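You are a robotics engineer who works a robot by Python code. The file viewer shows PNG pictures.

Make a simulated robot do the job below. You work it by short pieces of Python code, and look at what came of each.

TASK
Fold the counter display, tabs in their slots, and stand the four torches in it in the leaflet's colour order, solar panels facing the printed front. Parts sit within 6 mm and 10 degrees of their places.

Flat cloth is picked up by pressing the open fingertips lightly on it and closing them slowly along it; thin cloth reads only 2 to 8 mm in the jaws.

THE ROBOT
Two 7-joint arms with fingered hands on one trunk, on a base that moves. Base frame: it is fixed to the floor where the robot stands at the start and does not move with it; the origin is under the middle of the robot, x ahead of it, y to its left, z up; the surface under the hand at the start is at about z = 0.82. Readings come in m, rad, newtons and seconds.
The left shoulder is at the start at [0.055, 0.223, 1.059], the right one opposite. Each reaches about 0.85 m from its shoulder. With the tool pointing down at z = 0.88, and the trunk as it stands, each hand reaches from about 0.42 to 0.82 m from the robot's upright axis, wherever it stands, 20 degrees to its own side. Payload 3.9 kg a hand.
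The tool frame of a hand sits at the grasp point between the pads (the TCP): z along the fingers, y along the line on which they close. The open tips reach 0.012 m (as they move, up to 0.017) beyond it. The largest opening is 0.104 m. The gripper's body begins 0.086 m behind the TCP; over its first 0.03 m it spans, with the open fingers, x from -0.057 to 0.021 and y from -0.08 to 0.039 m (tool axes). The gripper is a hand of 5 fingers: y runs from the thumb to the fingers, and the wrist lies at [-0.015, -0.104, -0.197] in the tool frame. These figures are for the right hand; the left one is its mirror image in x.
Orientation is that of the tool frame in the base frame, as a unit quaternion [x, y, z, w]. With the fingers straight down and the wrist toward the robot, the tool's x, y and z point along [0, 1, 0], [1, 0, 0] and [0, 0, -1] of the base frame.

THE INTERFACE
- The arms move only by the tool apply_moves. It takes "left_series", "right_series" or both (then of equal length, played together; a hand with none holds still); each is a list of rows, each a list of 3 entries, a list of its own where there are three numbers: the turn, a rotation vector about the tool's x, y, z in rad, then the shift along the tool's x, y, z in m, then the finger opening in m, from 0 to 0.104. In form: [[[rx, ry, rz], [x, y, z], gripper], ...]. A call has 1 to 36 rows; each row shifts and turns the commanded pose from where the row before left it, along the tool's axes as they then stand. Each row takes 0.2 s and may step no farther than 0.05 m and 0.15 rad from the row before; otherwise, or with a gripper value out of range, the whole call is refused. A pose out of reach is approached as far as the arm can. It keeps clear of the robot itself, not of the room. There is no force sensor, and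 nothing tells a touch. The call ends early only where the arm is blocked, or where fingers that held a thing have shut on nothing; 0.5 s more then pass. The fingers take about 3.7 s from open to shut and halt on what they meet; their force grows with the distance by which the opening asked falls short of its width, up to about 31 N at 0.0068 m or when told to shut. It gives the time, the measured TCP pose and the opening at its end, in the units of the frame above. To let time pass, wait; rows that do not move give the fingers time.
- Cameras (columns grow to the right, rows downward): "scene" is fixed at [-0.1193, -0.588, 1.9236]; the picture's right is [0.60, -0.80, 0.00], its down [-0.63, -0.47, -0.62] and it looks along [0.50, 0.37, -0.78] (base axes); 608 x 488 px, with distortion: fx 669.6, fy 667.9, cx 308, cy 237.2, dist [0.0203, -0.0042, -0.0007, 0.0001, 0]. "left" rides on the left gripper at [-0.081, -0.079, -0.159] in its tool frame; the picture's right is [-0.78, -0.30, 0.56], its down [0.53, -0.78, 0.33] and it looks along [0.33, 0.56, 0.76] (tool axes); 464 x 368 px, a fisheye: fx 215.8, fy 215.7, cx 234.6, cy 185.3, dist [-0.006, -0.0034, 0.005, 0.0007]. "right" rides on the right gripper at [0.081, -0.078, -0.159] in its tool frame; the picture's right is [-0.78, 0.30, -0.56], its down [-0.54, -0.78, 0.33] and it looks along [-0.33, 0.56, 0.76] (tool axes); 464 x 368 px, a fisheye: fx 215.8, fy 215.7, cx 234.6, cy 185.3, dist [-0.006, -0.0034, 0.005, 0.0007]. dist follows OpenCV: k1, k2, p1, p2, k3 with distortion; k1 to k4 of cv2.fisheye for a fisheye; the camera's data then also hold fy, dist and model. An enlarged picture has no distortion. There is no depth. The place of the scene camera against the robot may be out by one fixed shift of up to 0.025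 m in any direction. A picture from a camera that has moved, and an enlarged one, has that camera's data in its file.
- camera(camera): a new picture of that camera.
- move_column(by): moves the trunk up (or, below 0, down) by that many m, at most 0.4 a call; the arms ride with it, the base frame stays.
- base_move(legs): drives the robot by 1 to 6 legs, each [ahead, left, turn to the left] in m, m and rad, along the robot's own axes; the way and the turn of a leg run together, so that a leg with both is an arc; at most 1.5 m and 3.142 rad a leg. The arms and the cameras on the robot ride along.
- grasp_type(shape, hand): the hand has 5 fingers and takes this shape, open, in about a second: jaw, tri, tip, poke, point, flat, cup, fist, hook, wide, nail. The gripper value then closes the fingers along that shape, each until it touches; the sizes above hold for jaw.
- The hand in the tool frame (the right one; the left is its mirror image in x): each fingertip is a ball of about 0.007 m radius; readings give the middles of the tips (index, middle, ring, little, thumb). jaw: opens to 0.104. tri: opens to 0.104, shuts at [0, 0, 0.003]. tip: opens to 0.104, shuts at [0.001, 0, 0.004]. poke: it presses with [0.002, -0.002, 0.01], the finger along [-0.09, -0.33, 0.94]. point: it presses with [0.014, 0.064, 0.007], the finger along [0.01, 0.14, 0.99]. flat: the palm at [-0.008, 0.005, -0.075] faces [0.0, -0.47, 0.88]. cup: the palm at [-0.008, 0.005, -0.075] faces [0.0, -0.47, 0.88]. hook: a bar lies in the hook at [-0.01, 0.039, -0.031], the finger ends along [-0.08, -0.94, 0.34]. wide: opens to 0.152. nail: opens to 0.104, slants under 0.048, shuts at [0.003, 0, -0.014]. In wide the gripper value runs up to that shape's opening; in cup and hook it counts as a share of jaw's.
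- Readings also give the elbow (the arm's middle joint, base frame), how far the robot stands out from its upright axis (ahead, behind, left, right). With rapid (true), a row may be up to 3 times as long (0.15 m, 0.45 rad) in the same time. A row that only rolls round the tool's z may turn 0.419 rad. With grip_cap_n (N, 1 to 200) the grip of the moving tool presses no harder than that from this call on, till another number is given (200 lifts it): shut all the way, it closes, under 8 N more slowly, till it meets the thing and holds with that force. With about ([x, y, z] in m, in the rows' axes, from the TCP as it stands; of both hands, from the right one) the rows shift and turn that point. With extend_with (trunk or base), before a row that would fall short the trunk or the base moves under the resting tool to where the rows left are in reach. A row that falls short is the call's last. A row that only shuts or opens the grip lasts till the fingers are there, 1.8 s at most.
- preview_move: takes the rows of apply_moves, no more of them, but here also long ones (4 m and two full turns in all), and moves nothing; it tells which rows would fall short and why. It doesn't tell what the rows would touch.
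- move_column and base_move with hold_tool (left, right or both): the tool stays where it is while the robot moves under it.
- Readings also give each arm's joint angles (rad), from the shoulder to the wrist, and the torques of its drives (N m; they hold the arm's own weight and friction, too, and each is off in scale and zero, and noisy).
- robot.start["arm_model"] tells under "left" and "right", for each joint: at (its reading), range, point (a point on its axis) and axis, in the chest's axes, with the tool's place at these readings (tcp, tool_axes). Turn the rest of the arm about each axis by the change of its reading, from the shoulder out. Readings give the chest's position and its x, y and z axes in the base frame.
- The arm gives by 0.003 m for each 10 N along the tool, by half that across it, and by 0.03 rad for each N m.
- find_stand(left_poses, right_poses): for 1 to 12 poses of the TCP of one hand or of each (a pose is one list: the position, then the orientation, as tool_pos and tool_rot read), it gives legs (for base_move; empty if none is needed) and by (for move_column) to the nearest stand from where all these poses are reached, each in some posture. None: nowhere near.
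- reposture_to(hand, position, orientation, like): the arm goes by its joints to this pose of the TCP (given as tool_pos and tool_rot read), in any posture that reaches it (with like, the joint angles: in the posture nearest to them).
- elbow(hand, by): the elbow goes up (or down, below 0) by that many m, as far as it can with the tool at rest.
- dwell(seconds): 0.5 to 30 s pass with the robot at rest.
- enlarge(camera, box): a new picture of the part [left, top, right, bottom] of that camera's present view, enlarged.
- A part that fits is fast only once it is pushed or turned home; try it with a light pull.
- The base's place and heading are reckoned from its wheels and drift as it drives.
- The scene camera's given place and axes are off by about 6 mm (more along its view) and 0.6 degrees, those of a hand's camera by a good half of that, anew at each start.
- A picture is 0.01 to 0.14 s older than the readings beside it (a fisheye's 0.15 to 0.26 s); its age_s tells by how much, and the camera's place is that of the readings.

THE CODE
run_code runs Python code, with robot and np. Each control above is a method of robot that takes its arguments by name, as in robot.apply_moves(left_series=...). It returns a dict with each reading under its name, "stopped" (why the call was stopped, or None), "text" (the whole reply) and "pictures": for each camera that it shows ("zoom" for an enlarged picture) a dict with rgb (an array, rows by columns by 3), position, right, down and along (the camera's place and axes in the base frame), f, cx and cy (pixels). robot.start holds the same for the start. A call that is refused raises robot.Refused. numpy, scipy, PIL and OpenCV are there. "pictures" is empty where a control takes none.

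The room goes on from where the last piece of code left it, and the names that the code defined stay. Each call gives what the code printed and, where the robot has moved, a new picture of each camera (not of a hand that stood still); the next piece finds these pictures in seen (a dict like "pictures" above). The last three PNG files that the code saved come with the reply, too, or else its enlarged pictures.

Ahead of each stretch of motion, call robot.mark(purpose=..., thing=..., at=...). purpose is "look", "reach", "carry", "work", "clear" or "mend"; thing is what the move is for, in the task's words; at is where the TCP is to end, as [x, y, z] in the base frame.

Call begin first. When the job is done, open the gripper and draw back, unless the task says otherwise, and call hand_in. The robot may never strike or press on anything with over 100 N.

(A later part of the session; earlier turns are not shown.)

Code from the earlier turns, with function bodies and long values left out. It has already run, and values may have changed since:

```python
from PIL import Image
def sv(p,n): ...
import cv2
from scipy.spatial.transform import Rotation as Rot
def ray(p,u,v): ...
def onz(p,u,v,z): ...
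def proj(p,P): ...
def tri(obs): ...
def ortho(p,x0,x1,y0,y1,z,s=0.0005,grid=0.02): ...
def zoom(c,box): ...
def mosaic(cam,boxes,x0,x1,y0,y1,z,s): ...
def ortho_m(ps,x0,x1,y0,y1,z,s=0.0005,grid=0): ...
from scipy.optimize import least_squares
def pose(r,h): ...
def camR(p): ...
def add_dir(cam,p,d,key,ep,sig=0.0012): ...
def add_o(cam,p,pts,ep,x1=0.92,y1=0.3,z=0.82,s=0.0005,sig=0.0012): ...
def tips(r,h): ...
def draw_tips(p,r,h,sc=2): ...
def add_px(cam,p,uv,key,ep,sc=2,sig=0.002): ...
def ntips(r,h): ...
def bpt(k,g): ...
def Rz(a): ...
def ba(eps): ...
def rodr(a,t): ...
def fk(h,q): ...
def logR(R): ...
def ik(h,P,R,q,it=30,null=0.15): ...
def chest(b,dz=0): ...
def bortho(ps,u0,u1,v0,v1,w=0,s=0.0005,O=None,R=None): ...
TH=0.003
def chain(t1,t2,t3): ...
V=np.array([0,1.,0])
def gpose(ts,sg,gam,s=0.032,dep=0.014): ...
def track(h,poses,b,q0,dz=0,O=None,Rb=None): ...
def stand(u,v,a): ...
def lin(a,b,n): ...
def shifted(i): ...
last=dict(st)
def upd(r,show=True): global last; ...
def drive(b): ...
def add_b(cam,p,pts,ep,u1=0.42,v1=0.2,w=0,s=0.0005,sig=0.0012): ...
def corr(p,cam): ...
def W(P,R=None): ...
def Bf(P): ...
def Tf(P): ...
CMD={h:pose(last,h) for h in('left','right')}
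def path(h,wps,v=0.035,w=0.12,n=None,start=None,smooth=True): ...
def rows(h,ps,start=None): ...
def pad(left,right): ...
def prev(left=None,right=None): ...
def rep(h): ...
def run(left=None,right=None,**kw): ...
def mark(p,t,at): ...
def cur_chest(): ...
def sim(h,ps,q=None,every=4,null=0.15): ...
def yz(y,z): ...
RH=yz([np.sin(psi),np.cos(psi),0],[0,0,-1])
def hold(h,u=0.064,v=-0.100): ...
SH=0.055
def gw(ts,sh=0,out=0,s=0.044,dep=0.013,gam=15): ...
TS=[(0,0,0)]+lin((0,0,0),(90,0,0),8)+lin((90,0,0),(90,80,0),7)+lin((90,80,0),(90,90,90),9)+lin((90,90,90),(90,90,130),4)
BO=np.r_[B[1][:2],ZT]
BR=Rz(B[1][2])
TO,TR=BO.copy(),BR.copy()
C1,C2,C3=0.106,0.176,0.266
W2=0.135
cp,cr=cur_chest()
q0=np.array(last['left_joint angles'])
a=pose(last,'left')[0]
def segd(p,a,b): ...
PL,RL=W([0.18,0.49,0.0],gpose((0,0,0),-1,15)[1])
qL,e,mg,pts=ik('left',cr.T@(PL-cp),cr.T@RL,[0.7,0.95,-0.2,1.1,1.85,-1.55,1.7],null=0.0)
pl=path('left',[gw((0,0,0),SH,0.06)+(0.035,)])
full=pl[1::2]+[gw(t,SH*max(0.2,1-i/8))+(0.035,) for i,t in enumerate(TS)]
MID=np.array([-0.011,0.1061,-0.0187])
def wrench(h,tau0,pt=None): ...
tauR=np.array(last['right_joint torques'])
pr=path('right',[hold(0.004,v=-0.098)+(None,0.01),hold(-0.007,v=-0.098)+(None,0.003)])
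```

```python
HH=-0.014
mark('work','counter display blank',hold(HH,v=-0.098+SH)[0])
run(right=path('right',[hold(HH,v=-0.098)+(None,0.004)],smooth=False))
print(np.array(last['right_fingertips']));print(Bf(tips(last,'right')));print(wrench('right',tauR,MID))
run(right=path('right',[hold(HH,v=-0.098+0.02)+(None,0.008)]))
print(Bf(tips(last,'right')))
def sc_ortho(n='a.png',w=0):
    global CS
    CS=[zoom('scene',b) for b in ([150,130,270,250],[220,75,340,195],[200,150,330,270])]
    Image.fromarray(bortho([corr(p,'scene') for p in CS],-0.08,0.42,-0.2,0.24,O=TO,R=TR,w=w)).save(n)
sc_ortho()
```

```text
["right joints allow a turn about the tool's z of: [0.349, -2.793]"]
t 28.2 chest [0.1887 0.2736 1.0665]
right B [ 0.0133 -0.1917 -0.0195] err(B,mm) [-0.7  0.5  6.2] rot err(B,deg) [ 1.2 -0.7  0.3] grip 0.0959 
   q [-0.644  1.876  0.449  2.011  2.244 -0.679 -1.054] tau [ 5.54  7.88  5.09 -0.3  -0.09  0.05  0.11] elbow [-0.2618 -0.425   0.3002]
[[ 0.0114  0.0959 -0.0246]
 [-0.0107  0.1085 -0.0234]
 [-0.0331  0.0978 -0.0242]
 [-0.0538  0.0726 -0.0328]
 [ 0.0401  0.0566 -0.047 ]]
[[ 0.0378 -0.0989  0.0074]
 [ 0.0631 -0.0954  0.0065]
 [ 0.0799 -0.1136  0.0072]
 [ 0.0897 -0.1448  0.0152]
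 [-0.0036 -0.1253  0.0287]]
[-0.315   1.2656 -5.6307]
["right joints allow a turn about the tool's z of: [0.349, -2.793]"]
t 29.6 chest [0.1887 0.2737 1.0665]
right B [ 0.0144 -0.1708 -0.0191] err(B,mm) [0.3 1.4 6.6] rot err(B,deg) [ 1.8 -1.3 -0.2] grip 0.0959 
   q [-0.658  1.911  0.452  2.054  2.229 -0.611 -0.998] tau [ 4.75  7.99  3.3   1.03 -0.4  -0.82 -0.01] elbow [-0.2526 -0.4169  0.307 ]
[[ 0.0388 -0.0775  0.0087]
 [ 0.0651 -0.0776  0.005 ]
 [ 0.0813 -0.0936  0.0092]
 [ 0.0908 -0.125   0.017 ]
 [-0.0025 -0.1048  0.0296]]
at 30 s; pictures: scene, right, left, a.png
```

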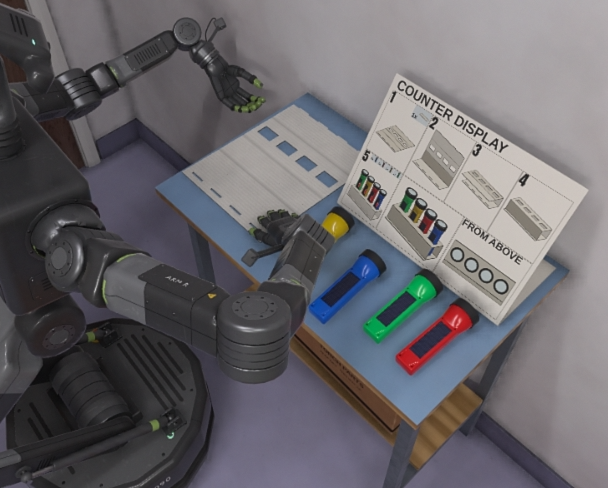

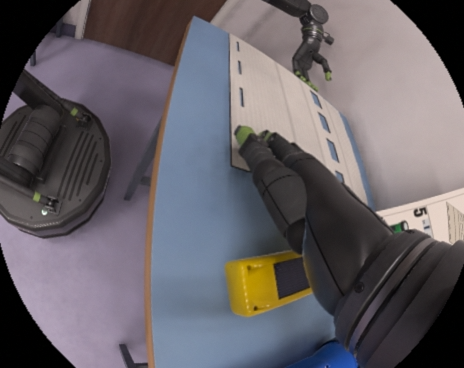

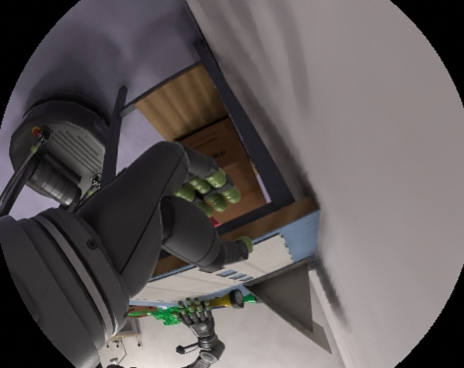

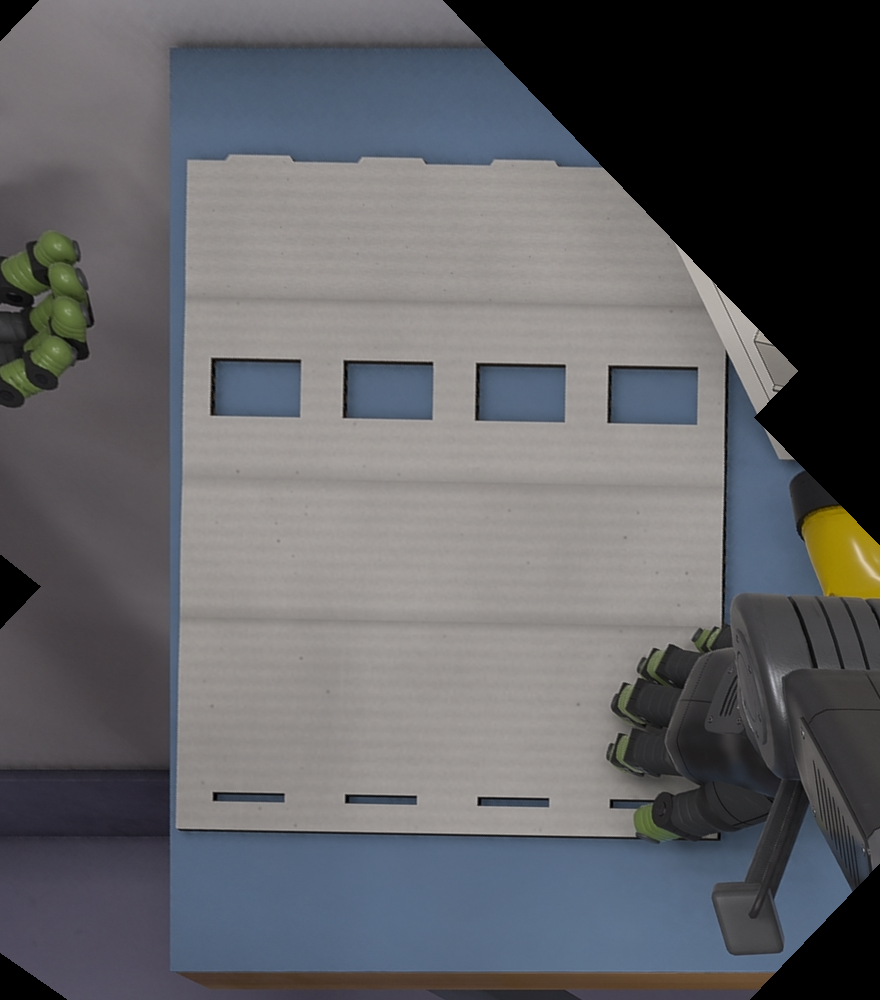

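```python
def hold(h,u=0.064,v=-0.100,tilt=0,yaw=0):
    R=Rz(np.radians(yaw))@RH@rodr([1,0,0],-np.radians(tilt))
    return TO+TR@(np.array([u,v,0.007+h])-R@MID),TR@R
print(TR.T@hold(0,tilt=8)[1])
HH=-0.016
run(right=path('right',[hold(HH,v=-0.098+0.060,tilt=9,yaw=1)+(None,0.009)]))
print(Bf(tips(last,'right')));print(wrench('right',tauR,MID))
sc_ortho();sv(zoom('left',[160,270,260,360]),'b.png')
```

```text
[[-0.9272  0.371   0.0521]
 [ 0.3746  0.9182  0.129 ]
 [ 0.      0.1392 -0.9903]]
["right joints allow a turn about the tool's z of: [1.047, -2.967]"]
t 31.5 chest [0.1886 0.2738 1.0665]
right B [ 0.0161 -0.1274 -0.0362] err(B,mm) [-1.2  1.8  7.9] rot err(B,deg) [ 2.  -1.1 -0.6] grip 0.0959 
   q [-0.911  1.899  0.621  2.066  2.375 -0.468 -1.18 ] tau [ 4.46  7.05  2.84  0.25 -0.56 -0.7  -0.01] elbow [-0.2394 -0.4206  0.2843]
[[ 0.039  -0.0402  0.0061]
 [ 0.0632 -0.0375  0.0043]
 [ 0.0803 -0.0547  0.0068]
 [ 0.0898 -0.0869  0.0104]
 [-0.0044 -0.0694  0.0208]]
[-8.0347 -5.9077 -4.1409]
at 32 s; pictures: scene, right, left, a.png, b.png
```

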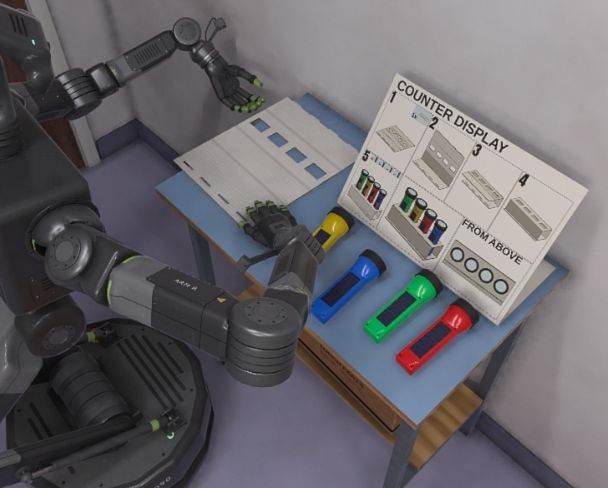

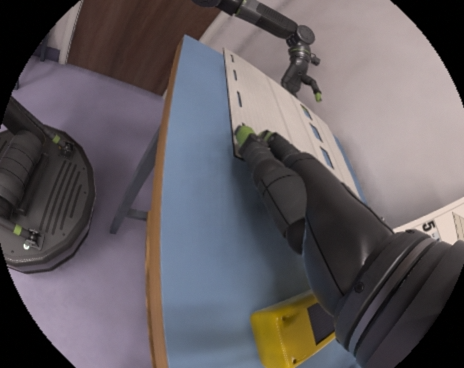

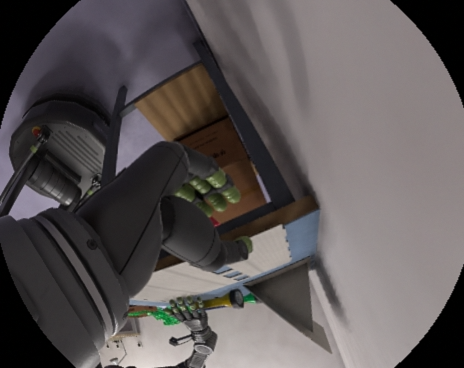

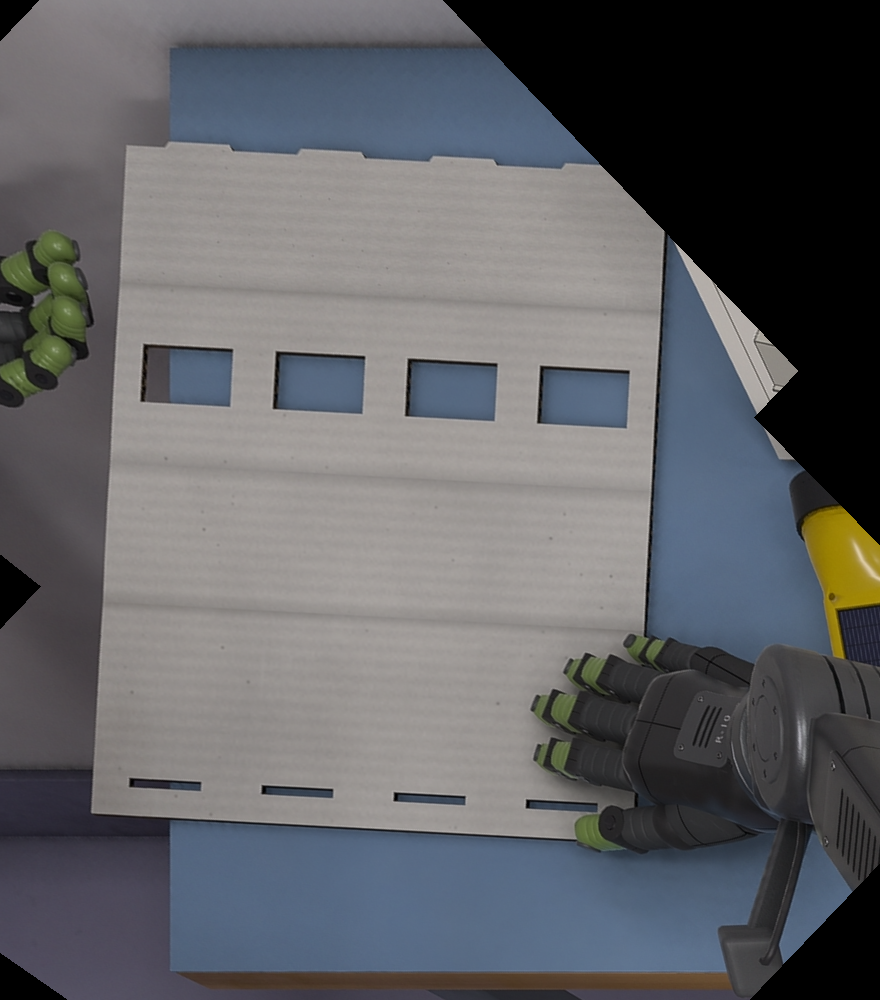

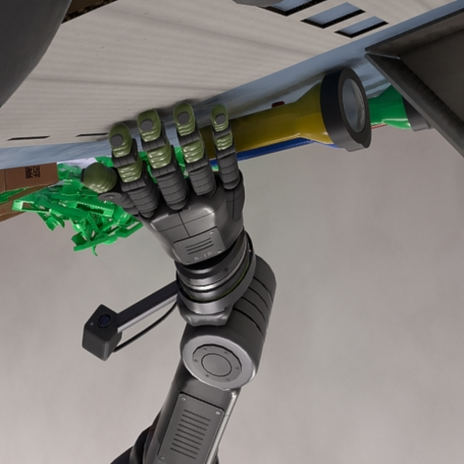

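```python
HH=-0.019
run(right=path('right',[hold(HH,v=-0.098+0.060,tilt=10,yaw=1)+(None,0.003),hold(HH,v=-0.098+0.060,tilt=10,yaw=5)],w=0.02))
print(Bf(tips(last,'right')));print(wrench('right',tauR,MID))
sc_ortho()
```

```text
["right joints allow a turn about the tool's z of: [1.047, -2.793]"]
t 33.5 chest [0.1883 0.2738 1.0666]
right B [ 0.0231 -0.1302 -0.0391] err(B,mm) [-0.8  1.4  9.8] rot err(B,deg) [ 2.4 -1.2 -0.4] grip 0.0 
   q [-1.019  1.906  0.731  1.995  2.477 -0.546 -1.337] tau [ 3.07  5.48  1.52  0.58 -1.18 -0.8  -0.03] elbow [-0.233  -0.4196  0.2688]
[[ 0.0378 -0.0416  0.0066]
 [ 0.063  -0.0379  0.0038]
 [ 0.0812 -0.0539  0.0062]
 [ 0.0944 -0.085   0.0113]
 [-0.0022 -0.0752  0.0188]]
[-11.8583 -10.1189  -4.7501]
at 33 s; pictures: scene, right, a.png
```

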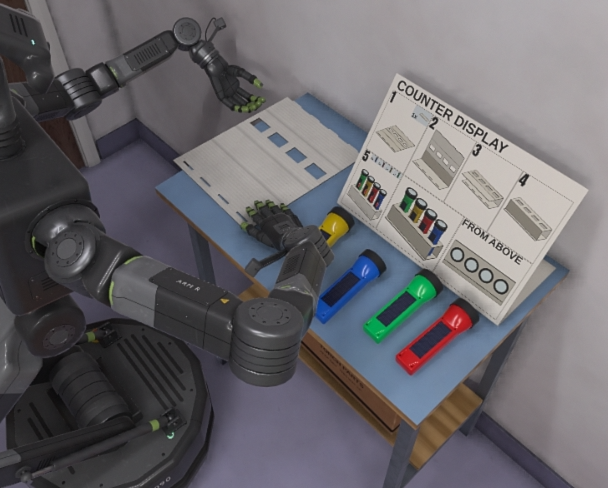

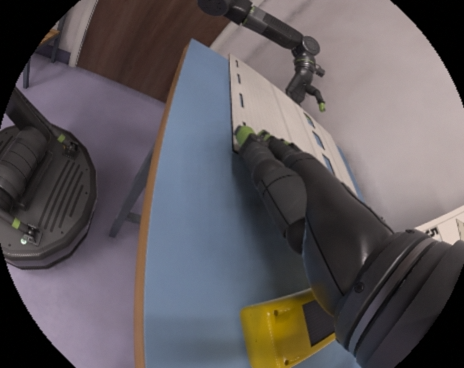

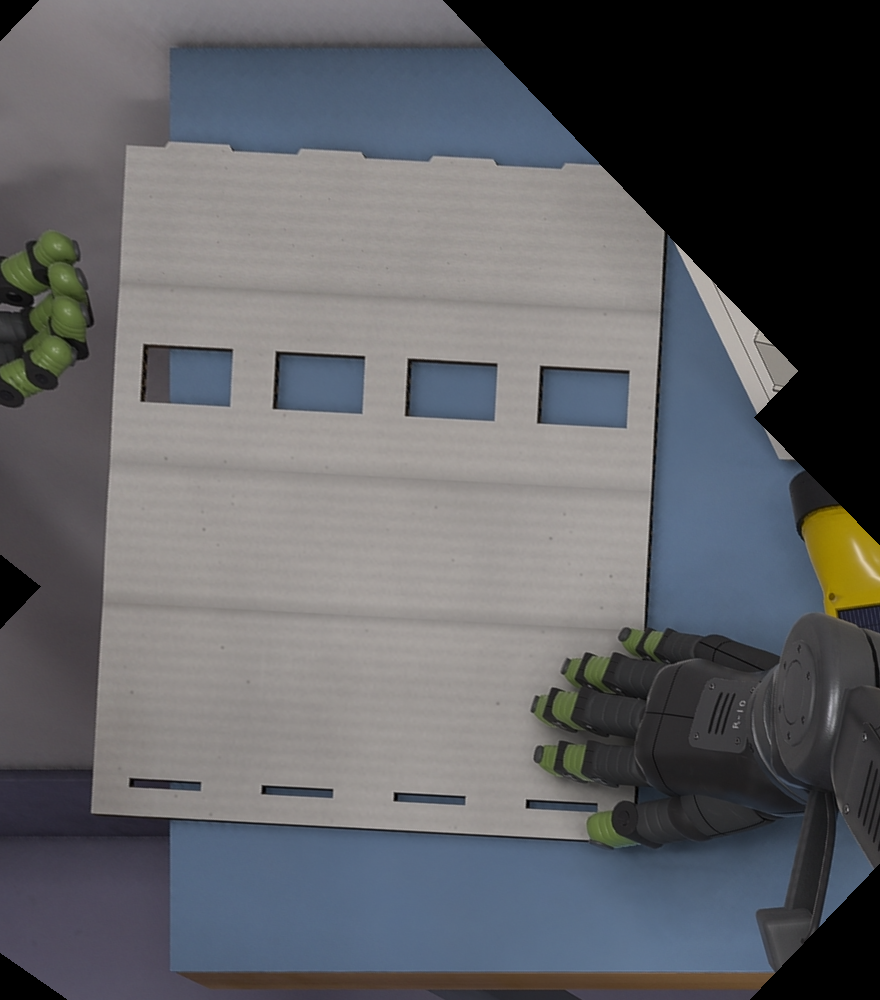

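```python
HH=-0.017;HV=-0.098+0.071
run(right=path('right',[hold(HH,v=HV,tilt=10,yaw=4)+(None,0.006)]))
print(Bf(tips(last,'right')))
sc_ortho()
```

```text
["right joints allow a turn about the tool's z of: [1.047, -2.793]"]
t 34.8 chest [0.1887 0.2736 1.0665]
right B [ 0.0224 -0.1191 -0.0382] err(B,mm) [0.2 0.8 8.7] rot err(B,deg) [ 2.7 -1.4 -0.5] grip 0.0 
   q [-1.012  1.922  0.721  2.026  2.457 -0.497 -1.293] tau [ 4.67  6.71  1.91  1.3  -0.92 -0.93  0.02] elbow [-0.2292 -0.4193  0.2765]
[[ 0.039  -0.03    0.0106]
 [ 0.064  -0.03    0.0038]
 [ 0.0811 -0.045   0.0086]
 [ 0.0941 -0.075   0.0108]
 [-0.002  -0.064   0.02  ]]
at 35 s; pictures: scene, right, left, a.png
```

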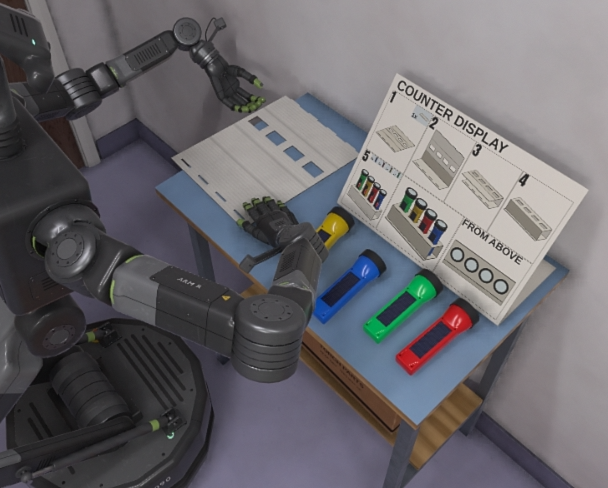

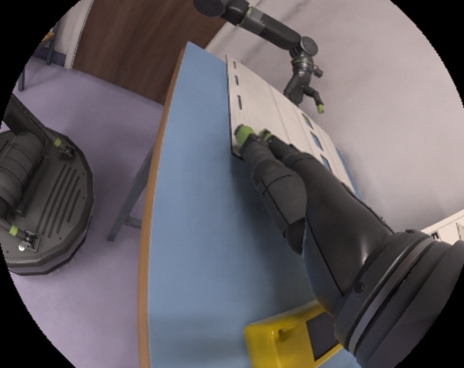

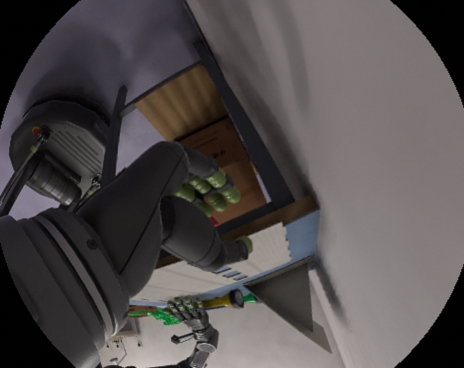

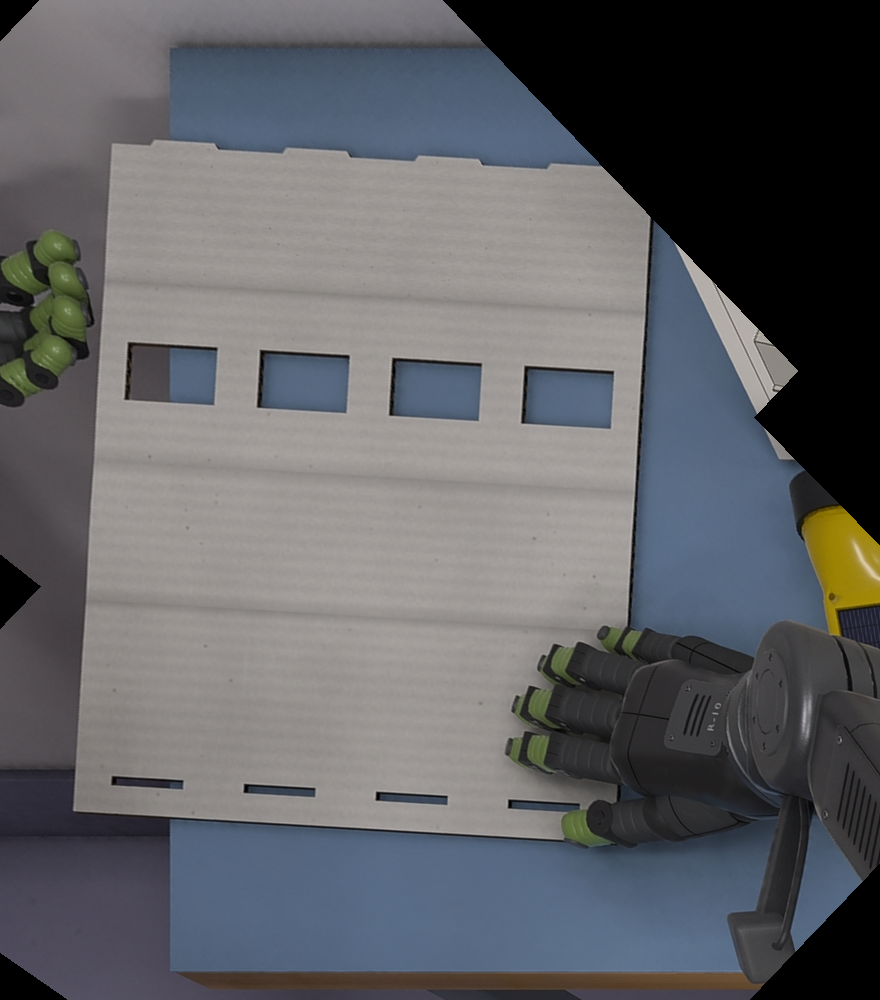

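```python
def setB(u,v,yaw):
    global BO,BR,BP
    BP=(u,v,yaw);BO=TO+TR@[u,v,0];BR=TR@Rz(np.radians(yaw))
setB(0.0074,0.0682,-3.22)
def gw(ts,sh=0,out=0,s=0.044,dep=0.0145,gam=15):
    P,R=gpose(ts,-1,gam,s=s,dep=dep);return W(P+V*(sh+out),R)
mark('reach','counter display tab panel',gw((0,0,0))[0])
pl=path('left',[gw((0,0,0),out=0.025)+(0.03,0.015),gw((0,0,0))+(0.022,0.01)])
pl+=[pl[-1][:2]+(0.0,)]*2
run(left=pl)
print(np.array(last['left_fingertips']));print(Bf(tips(last,'left')))
sc_ortho();sv(zoom('left',[190,170,320,300]),'b.png')
```

```text
["left joints allow a turn about the tool's z of: [1.396, -0.349]"]
t 38.4 chest [0.1884 0.2738 1.0666]
left B [ 0.3106  0.1208 -0.0001] err(B,mm) [0.6 0.3 1.4] rot err(B,deg) [ 0.1 -0.2 -0.3] grip 0.0001 
   q [ 1.112  0.347 -0.52   0.92   1.463 -1.325  1.969] tau [16.14  0.52  3.06  4.52  0.82  0.03  0.  ] elbow [-0.0553  0.3499  0.0734]
[[-0.0058  0.0059  0.0039]
 [ 0.0101  0.0061  0.0031]
 [ 0.0268  0.0052  0.    ]
 [ 0.0431  0.004  -0.0121]
 [-0.0001 -0.0058  0.0029]]
[[ 0.3172  0.1185 -0.006 ]
 [ 0.3016  0.1152 -0.0062]
 [ 0.2847  0.114  -0.0054]
 [ 0.2658  0.1216 -0.0043]
 [ 0.3114  0.118   0.0057]]
at 38 s; pictures: scene, left, a.png, b.png
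```

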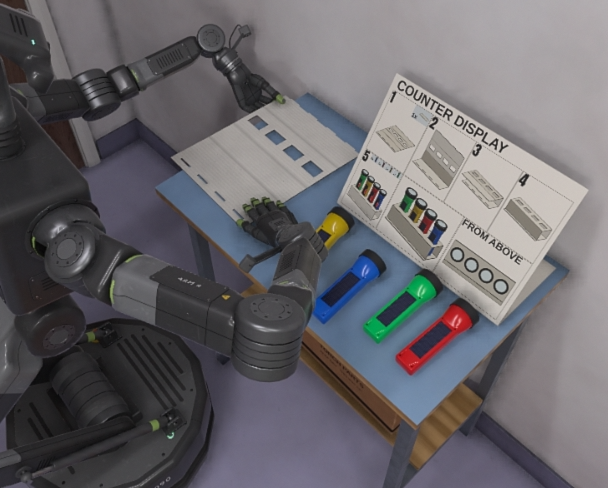

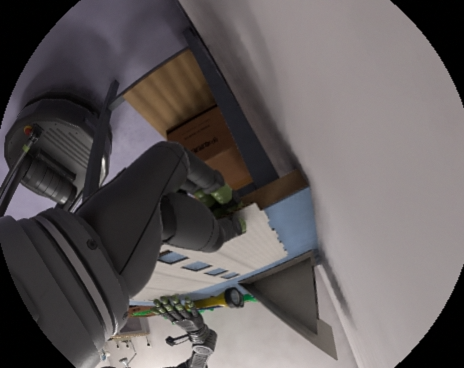

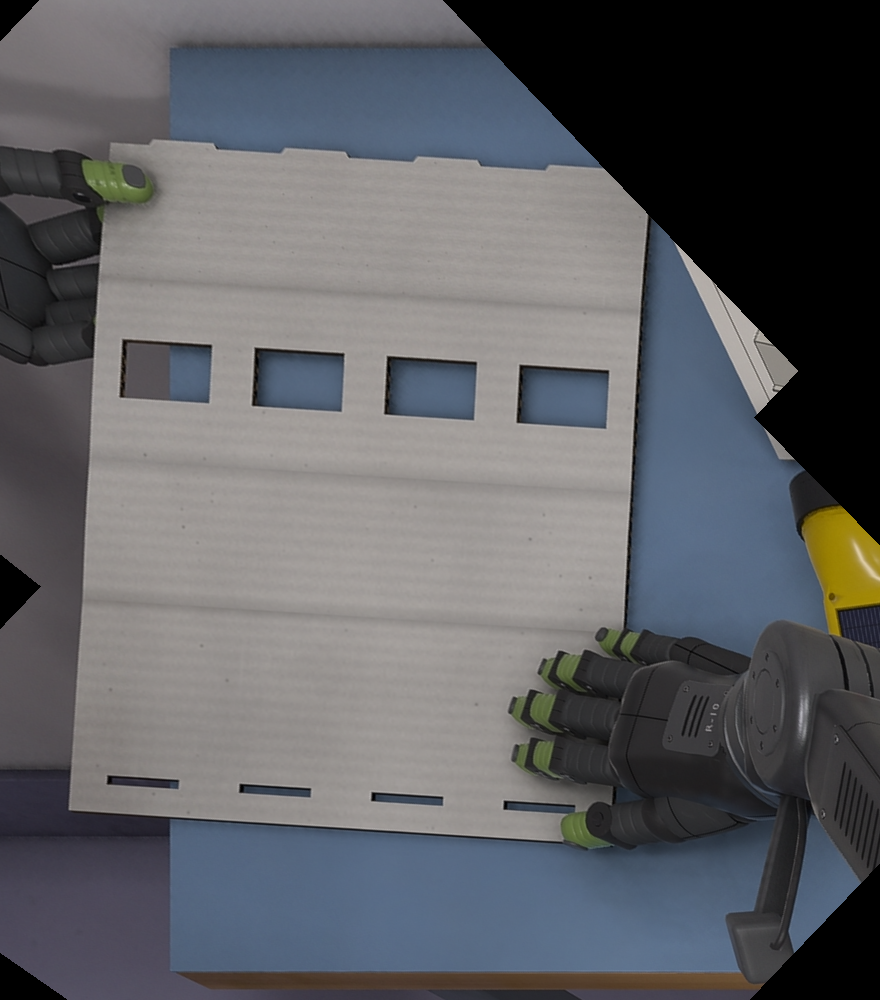

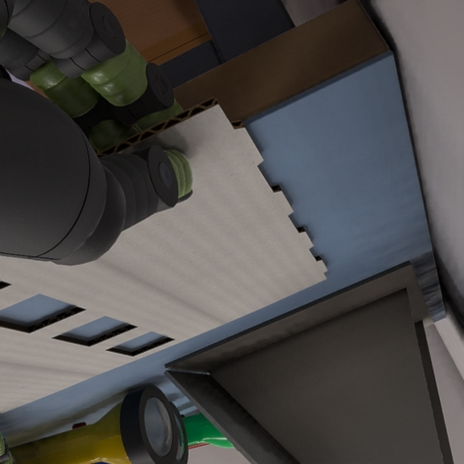

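```python
setB(0.0074,0.0705,-3.35);print(Bf(pose(last,'left')[0]),Bf(tips(last,'right'))[1])
DEP=0.0165;SG=0.0445
def gw(ts,out=0,lead=0,dw=0,du=0):
    P,R=gpose(ts,-1,15,s=SG,dep=DEP);return W(P+[du,out,dw],rodr([0,1,0],-np.radians(lead))@R)
b0=np.array(BP);b1=np.array([0.003,0.013,-1.0])
pl=[];pr=[]
for t in (2,6,11,17,23,28):
    pl.append(gw((t,0,0))+(0.0,));pr.append(hold(HH,v=HV,tilt=10,yaw=4)+(0.104,))
N=8
for i in range(1,N+1):
    s=(1-np.cos(np.pi*i/N))/2;setB(*(b0+(b1-b0)*s))
    pl.append(gw((28+2.5*i,0,0))+(0.0,));pr.append(hold(HH+0.002*s,v=HV+(-0.092-HV)*s,tilt=10-7*s,yaw=4-2*s)+(0.104,))
mark('work','counter display back wall',gw((90,0,0))[0])
run(left=pl,right=pr)
print(np.array(last['left_fingertips']));print(Bf(tips(last,'right')))
LE=0.3346
def panels(ts,tilt=0):
    p1,p2,p3,d,n=chain(*ts);a=np.radians(np.r_[0,np.cumsum(ts)])
    Ps=[np.array([0,0,-TH/2]),p1,p2,p3];U=[0,C1,C2,C3]
    def f(u,v,side=1):
        k=int(np.searchsorted(U,u-1e-9)-1) if u>1e-8 else 0;d=np.array([np.cos(a[k]),0,np.sin(a[k])]);n=np.array([-d[2],0,d[0]])
        return Ps[k]+(u-U[k])*d+V*v+side*TH/2*n,n
    return f
def model_lines(ts,camB):
    f=panels(ts);Ls=[]
    def poly(pts):
        um=np.mean([p[0] for p in pts]);c,n=f(um,0);s=1 if (camB-c)@n>0 else -1
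        Ls.append(np.array([f(u+1e-6*np.sign(um-u),v,s)[0] for u,v in pts+pts[:1]]))
    rect=lambda u0,u1,v0,v1:[(u0,v0),(u1,v0),(u1,v1),(u0,v1)]
    for u0,u1 in((0,C1),(C1,C2),(C2,C3),(C3,LE)):poly(rect(u0,u1,-W2,W2))
    for i in range(4):
        v=(i-1.5)*0.066
        poly(rect(0.0138,0.0183,v-0.018,v+0.018));poly(rect(0.2066,0.2354,v-0.0225,v+0.0225));poly([(LE,v-0.017),(LE+0.003,v-0.0155),(LE+0.003,v+0.0155),(LE,v+0.017)])
    return Ls
def overlay(p,cam,ts,sc=2):
    q=corr(p,cam);im=cv2.resize(p['rgb'],None,fx=sc,fy=sc,interpolation=cv2.INTER_CUBIC);ov=im.copy()
    for l in model_lines(ts,Bf(q['position'])):
        uv=(proj(q,BO+l@BR.T)+0.5)*sc-0.5
        cv2.polylines(ov,[np.round(np.clip(uv,-1e4,1e4)*16).astype(np.int32)],False,(255,0,0),1,cv2.LINE_AA,4)
    return cv2.addWeighted(im,0.45,ov,0.55,0)
def show(cam,box,ts,n,sc=2):
    p=zoom(cam,box);Image.fromarray(overlay(p,cam,ts,sc) if ts is not None else cv2.resize(p['rgb'],None,fx=sc,fy=sc,interpolation=cv2.INTER_CUBIC)).save(n);return p
pa=show('scene',[160,60,360,260],(48,0,0),'a.png')
```

```text
[ 0.3104  0.1192 -0.0001] [ 0.0624 -0.0956  0.0046]
["left joints allow a turn about the tool's z of: [3.142, -2.269]", "right joints allow a turn about the tool's z of: [0.349, -2.793]"]
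t 41.7 chest [0.1875 0.2749 1.0646]
left B [0.2415 0.1175 0.1505] err(B,mm) [-1.4 -1.   0. ] rot err(B,deg) [-0.1  0.   0.3] grip 0.0001 
   q [ 0.84   0.471 -0.45   1.765  1.134 -0.862  2.   ] tau [15.1   2.34  6.67  4.89  0.51  1.64 -0.05] elbow [-0.1016  0.4477  0.0216]
right B [ 0.0168 -0.1968 -0.0248] err(B,mm) [-1.5  2.8  7.4] rot err(B,deg) [ 2.  -1.2  0.6] grip 0.0 
   q [-0.754  1.852  0.548  1.983  2.321 -0.688 -1.178] tau [ 4.55  7.36  2.35 -2.22 -1.54 -0.45  0.23] elbow [-0.2527 -0.4447  0.2875]
[[-0.0069  0.0056  0.0045]
 [ 0.0101  0.0061  0.0031]
 [ 0.0278  0.0046 -0.0008]
 [ 0.0427  0.0028 -0.013 ]
 [-0.0014 -0.0057  0.0026]]
[[ 0.0344 -0.1046  0.0088]
 [ 0.0611 -0.1012  0.0055]
 [ 0.0768 -0.1173  0.0081]
 [ 0.091  -0.1472  0.0167]
 [-0.0053 -0.1346  0.0268]]
at 42 s; pictures: scene, right, left, a.png
```

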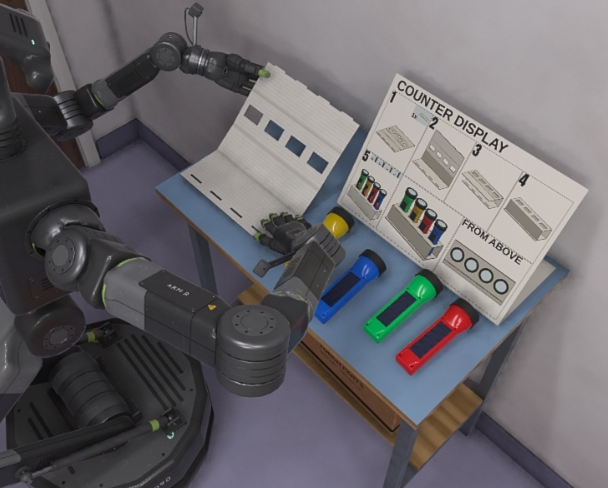

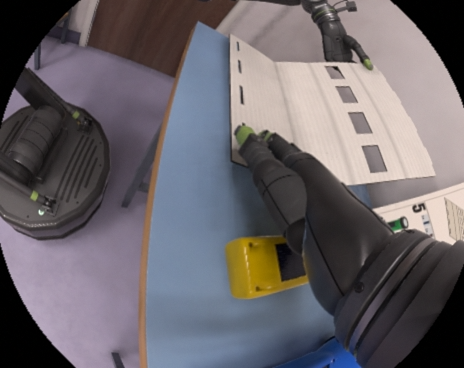

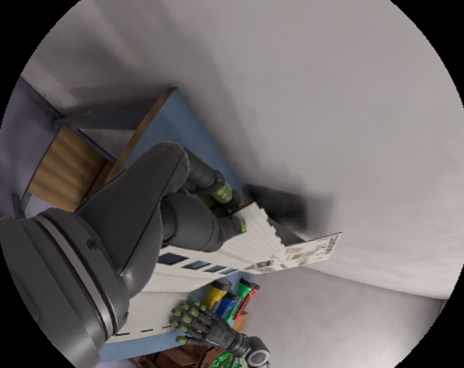

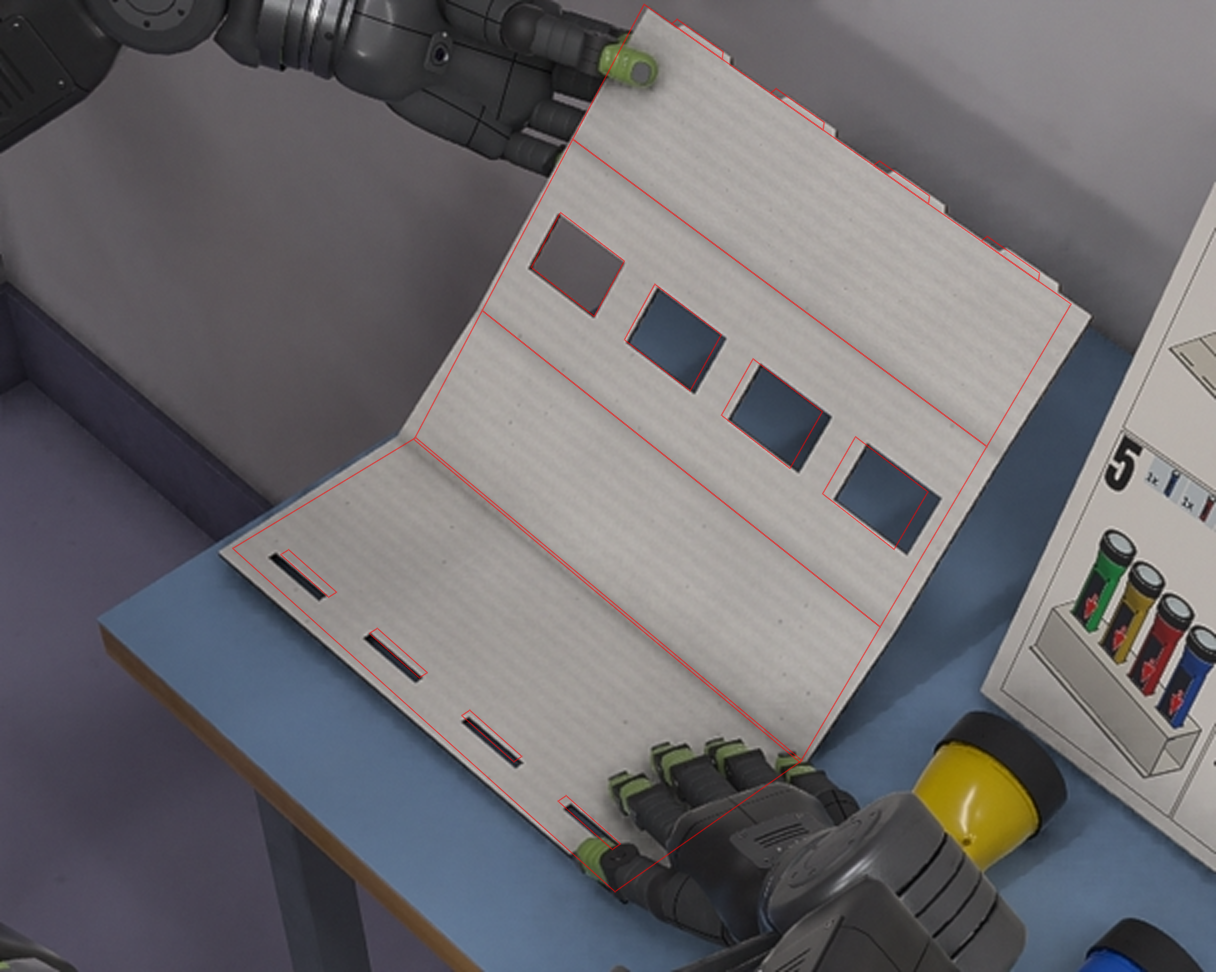

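```python
pb=show('right',[210,10,450,200],(48,0,0),'b.png')
pc=show('left',[100,180,310,368],(48,0,0),'c.png')
def KP(k):
    if isinstance(k,tuple):return k
    if k[0] in 'hs':return ({'h':0.221,'s':0.016}[k[0]],(int(k[1])-1.5)*0.066)
    return ({'N':0,'1':C1,'2':C2,'3':C3,'F':LE}[k[0]],W2 if k[1]=='L' else -W2)
def fit(views,ts,free=True,sc=2):
    def res(x):
        O=TO+TR@x[:3];R=TR@Rot.from_rotvec(np.radians(x[3:6])).as_matrix();f=panels(x[6:]);out=[]
        for p,cam,pts in views:
            q=corr(p,cam)
            for k,uv in pts.items():
                kp=KP(k);c,n=f(*kp[:2]);s=1 if (R.T@(q['position']-O)-c)@n>0 else -1
                if len(kp)>2:s=kp[2]
                X=O+R@f(*kp[:2],s)[0];dist=(X-q['position'])@q['along']
                out+=list(((proj(q,X)[0]+.5)*sc-.5-uv)/sc*dist/q['f']*1000)
        w=0.02 if free else 30
        return np.r_[out,w*x[2]*1000,w*x[3:5],0.002*(x[6:]-ts)]
    s=least_squares(res,np.r_[BP[0],BP[1],0,0,0,BP[2],ts],x_scale=[.001]*3+[1]*6)
    print('uvw',s.x[:3],'roll,pitch,yaw',s.x[3:6].round(2),'angles',s.x[6:].round(1),'rms',np.sqrt(np.mean(s.fun**2)).round(2));return s.x
x=fit([(pa,'scene',{'NL':(219,552),'s3':(298,577),'s2':(393,657),'s1':(491,742),'FL':(648,5),'FR':(1091,316),'h3':(577,265),'h0':(888,499),'1L':(398,435)})],(48,0,0))
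```

```text
uvw [-0.0024  0.0065  0.0047] roll,pitch,yaw [ 2.46 -0.11  1.22] angles [42.1  2.1  2.7] rms 0.23
at 42 s; pictures: b.png, c.png
```

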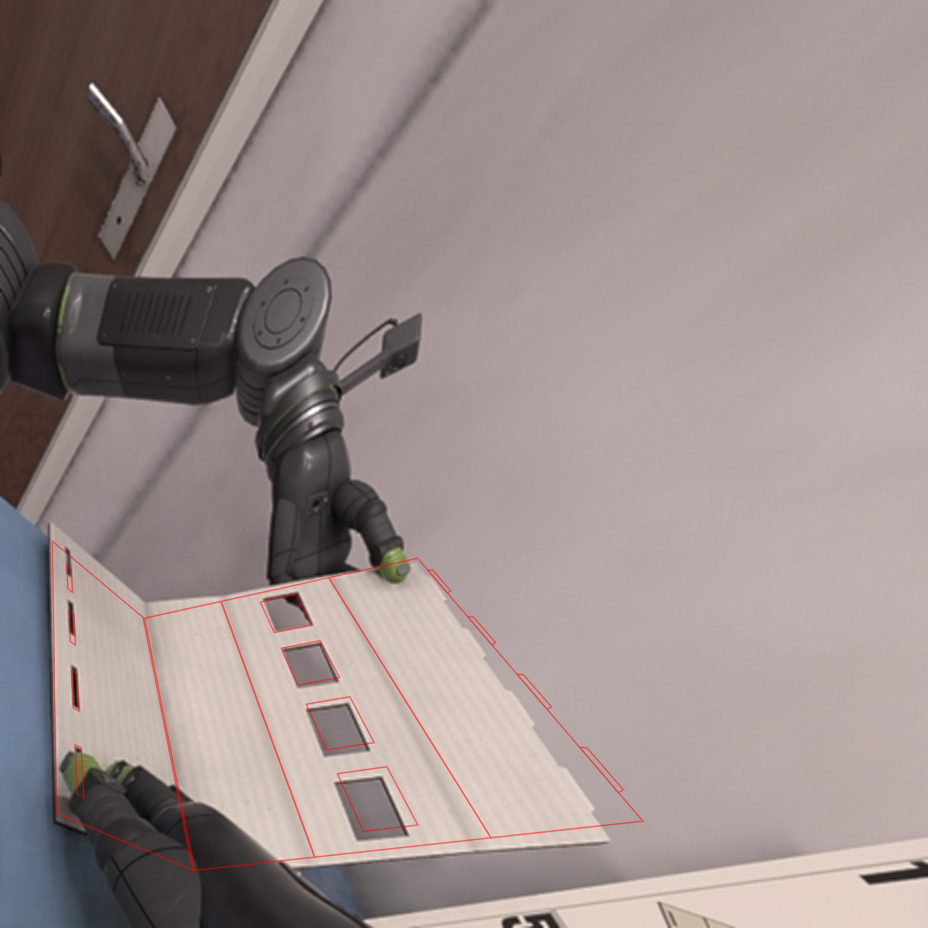

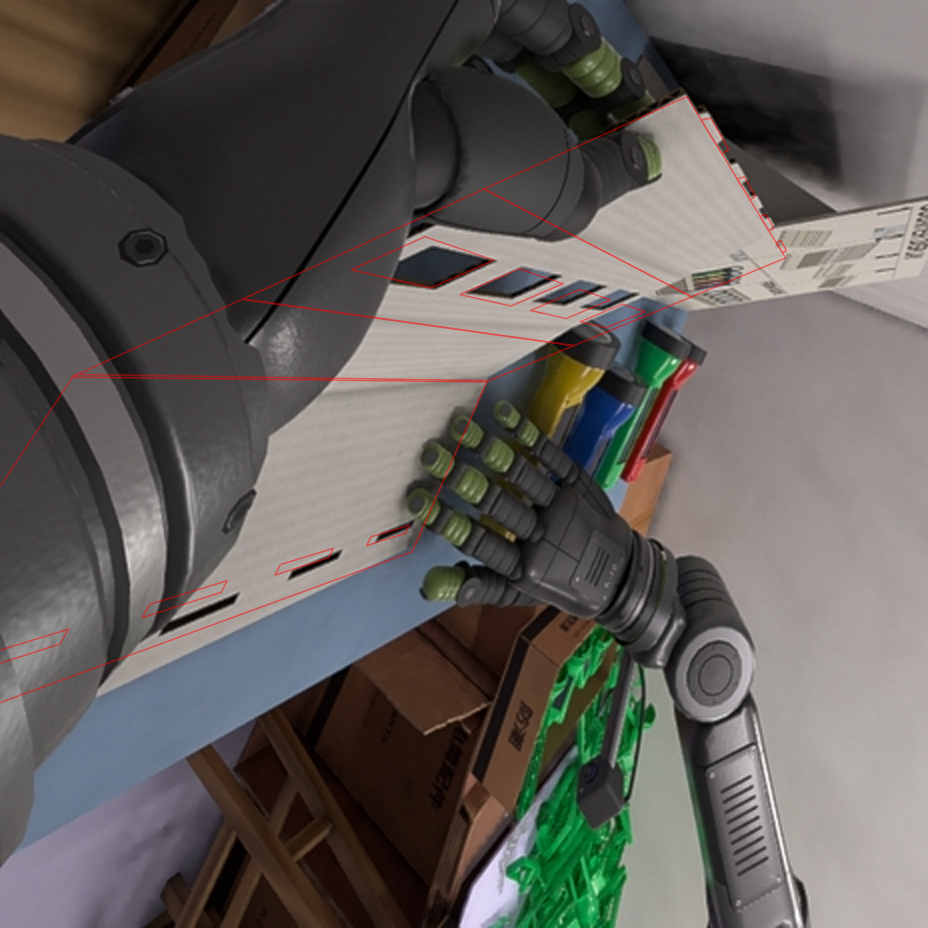

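```python
setB(-0.001,0.0065,0.5)
pl=path('left',[gw(t) for t in lin((48,0,0),(90,4,3),8)],w=0.11)
run(left=pl)
print(np.array(last['left_fingertips']));print(Bf(tips(last,'right')))
pa=show('scene',[150,50,360,260],(90,4,3),'a.png')
pb=show('right',[210,0,450,200],(90,4,3),'b.png')
```

```text
["left joints allow a turn about the tool's z of: [6.283, -2.967]"]
t 44.3 chest [0.1876 0.2748 1.066 ]
left B [0.0937 0.1183 0.2033] err(B,mm) [-0.6 -0.2  0.9] rot err(B,deg) [-0.3  0.2  0.2] grip 0.0001 
   q [ 0.478  0.628 -0.468  2.229  0.864 -0.232  1.604] tau [ 9.22  4.11  3.85  5.18  0.21  1.06 -0.11] elbow [-0.1779  0.5103 -0.012 ]
[[-0.0069  0.0056  0.0045]
 [ 0.0122  0.0058  0.0028]
 [ 0.0272  0.0041 -0.0005]
 [ 0.0423  0.0019 -0.0123]
 [-0.0014 -0.0057  0.0026]]
[[ 0.0364 -0.0989  0.0102]
 [ 0.0616 -0.0977  0.0046]
 [ 0.0783 -0.113   0.0095]
 [ 0.0927 -0.1417  0.0211]
 [-0.0043 -0.1277  0.028 ]]
at 44 s; pictures: scene, left, a.png, b.png
```

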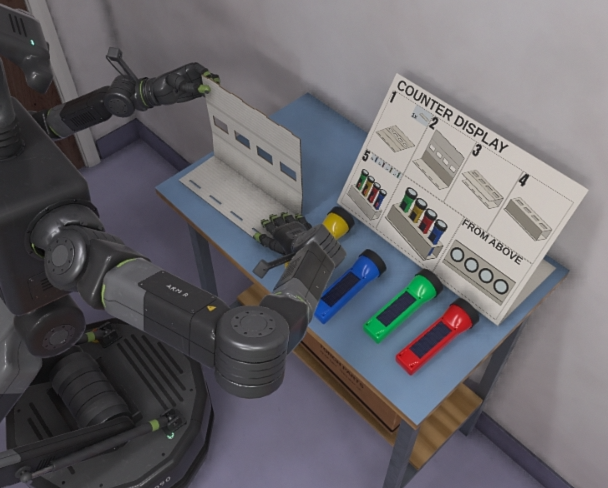

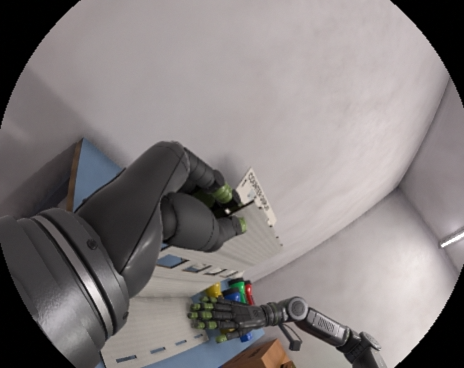

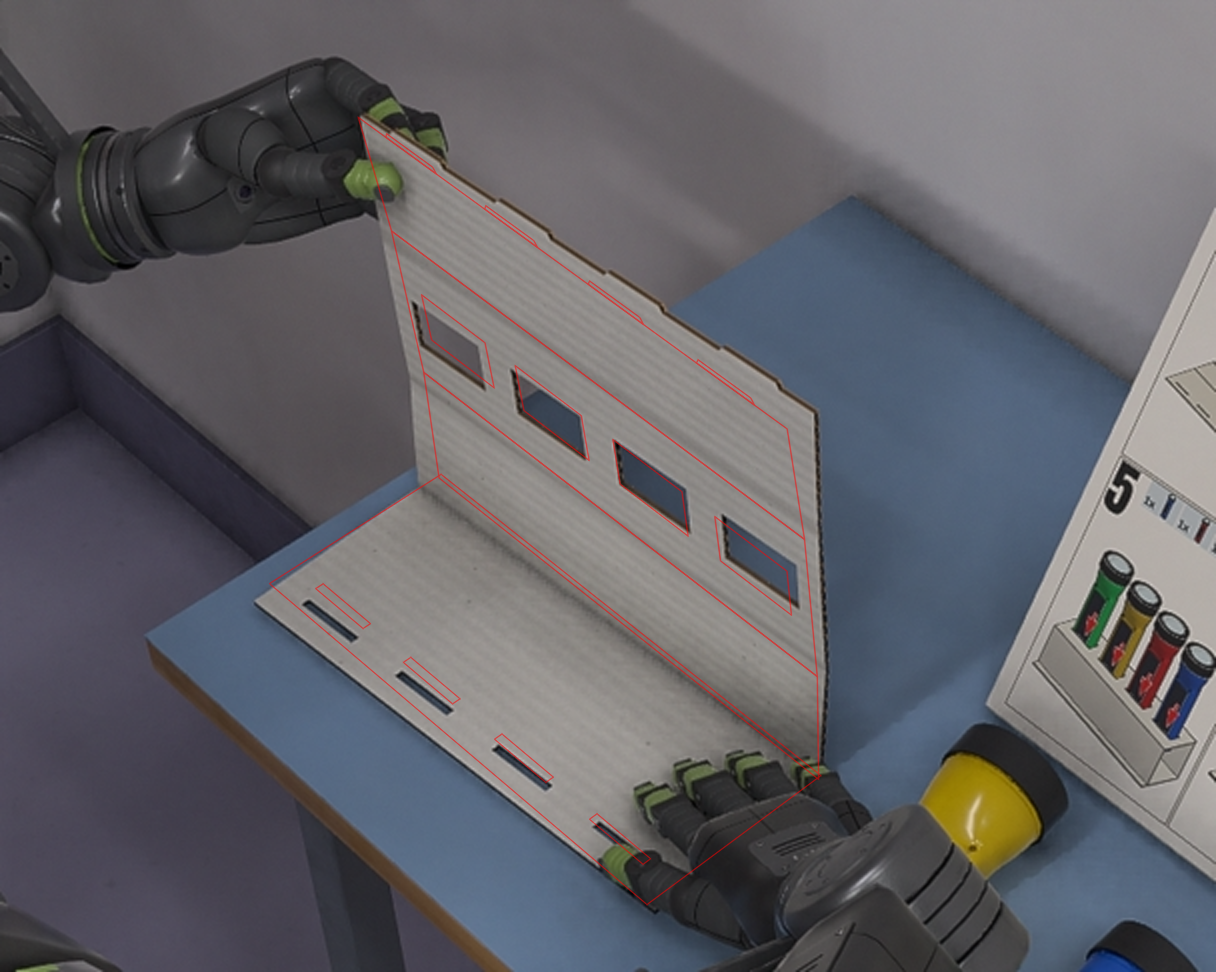

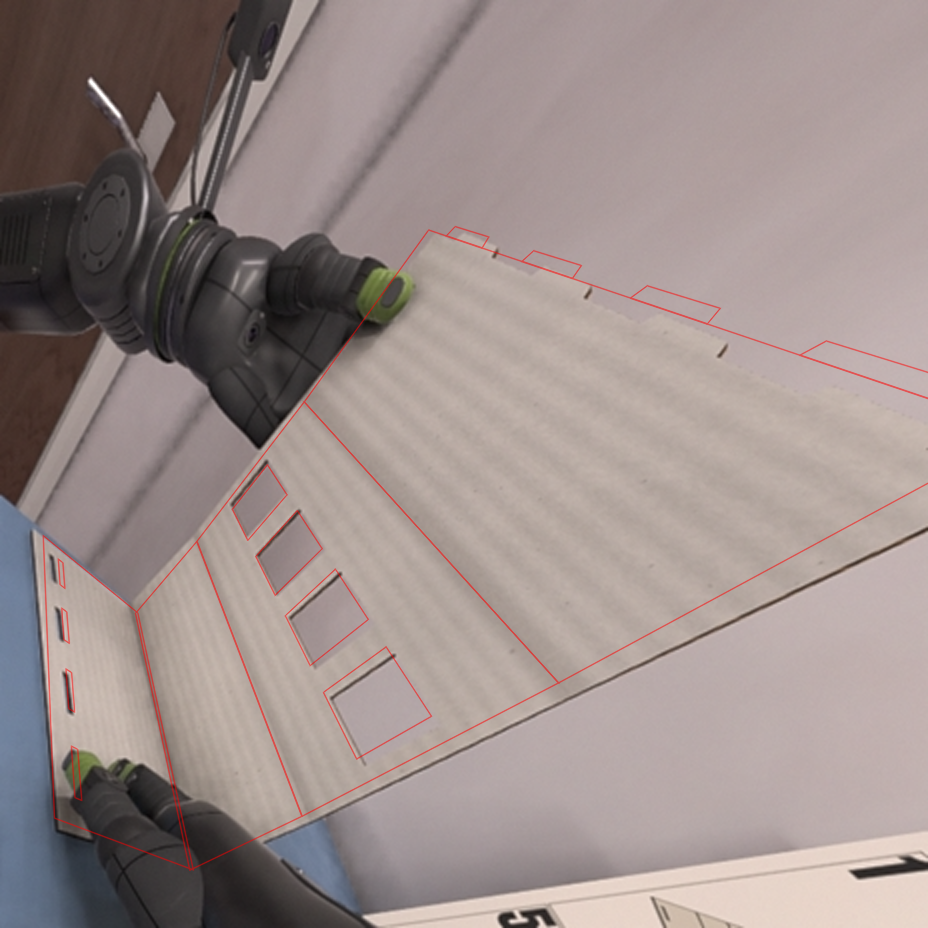

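```python
x=fit([(pa,'scene',{'NL':(255,602),'s3':(330,620),'s2':(424,692),'s1':(522,767),'FL':(361,117),'FR':(814,413),'h3':(449,345),'h0':(759,561),'1L':(418,484),'2L':(410,376)}),
 (pb,'right',{'NL':(33,530),'NR':(56,830),'s1':(69,691),'s2':(60,623),'1L':(130,605),'h3':(258,497),'h0':(381,710),'FL':(430,231)})],(90,4,3))
rep('right');print(np.array(last['right_fingertips']))
```

```text
uvw [-0.0056  0.0016 -0.    ] roll,pitch,yaw [ 0.16 -0.16  3.22] angles [86.9  3.9  2.7] rms 1.04
right B [ 0.0158 -0.1904 -0.0238] err(B,mm) [-1.2  3.1  8.4] rot err(B,deg) [ 2.1 -1.4  0.3] grip 0.0 
   q [-0.754  1.847  0.546  1.981  2.321 -0.688 -1.178] tau [ 4.56  7.85  2.59 -1.37 -1.2  -0.42  0.21] elbow [-0.265  -0.4309  0.2848]
[[ 0.012   0.0958 -0.0251]
 [-0.0112  0.1051 -0.0183]
 [-0.0322  0.097  -0.0238]
 [-0.0557  0.0762 -0.0372]
 [ 0.0401  0.0566 -0.047 ]]
at 44 s; pictures: none, as the robot has not moved
```

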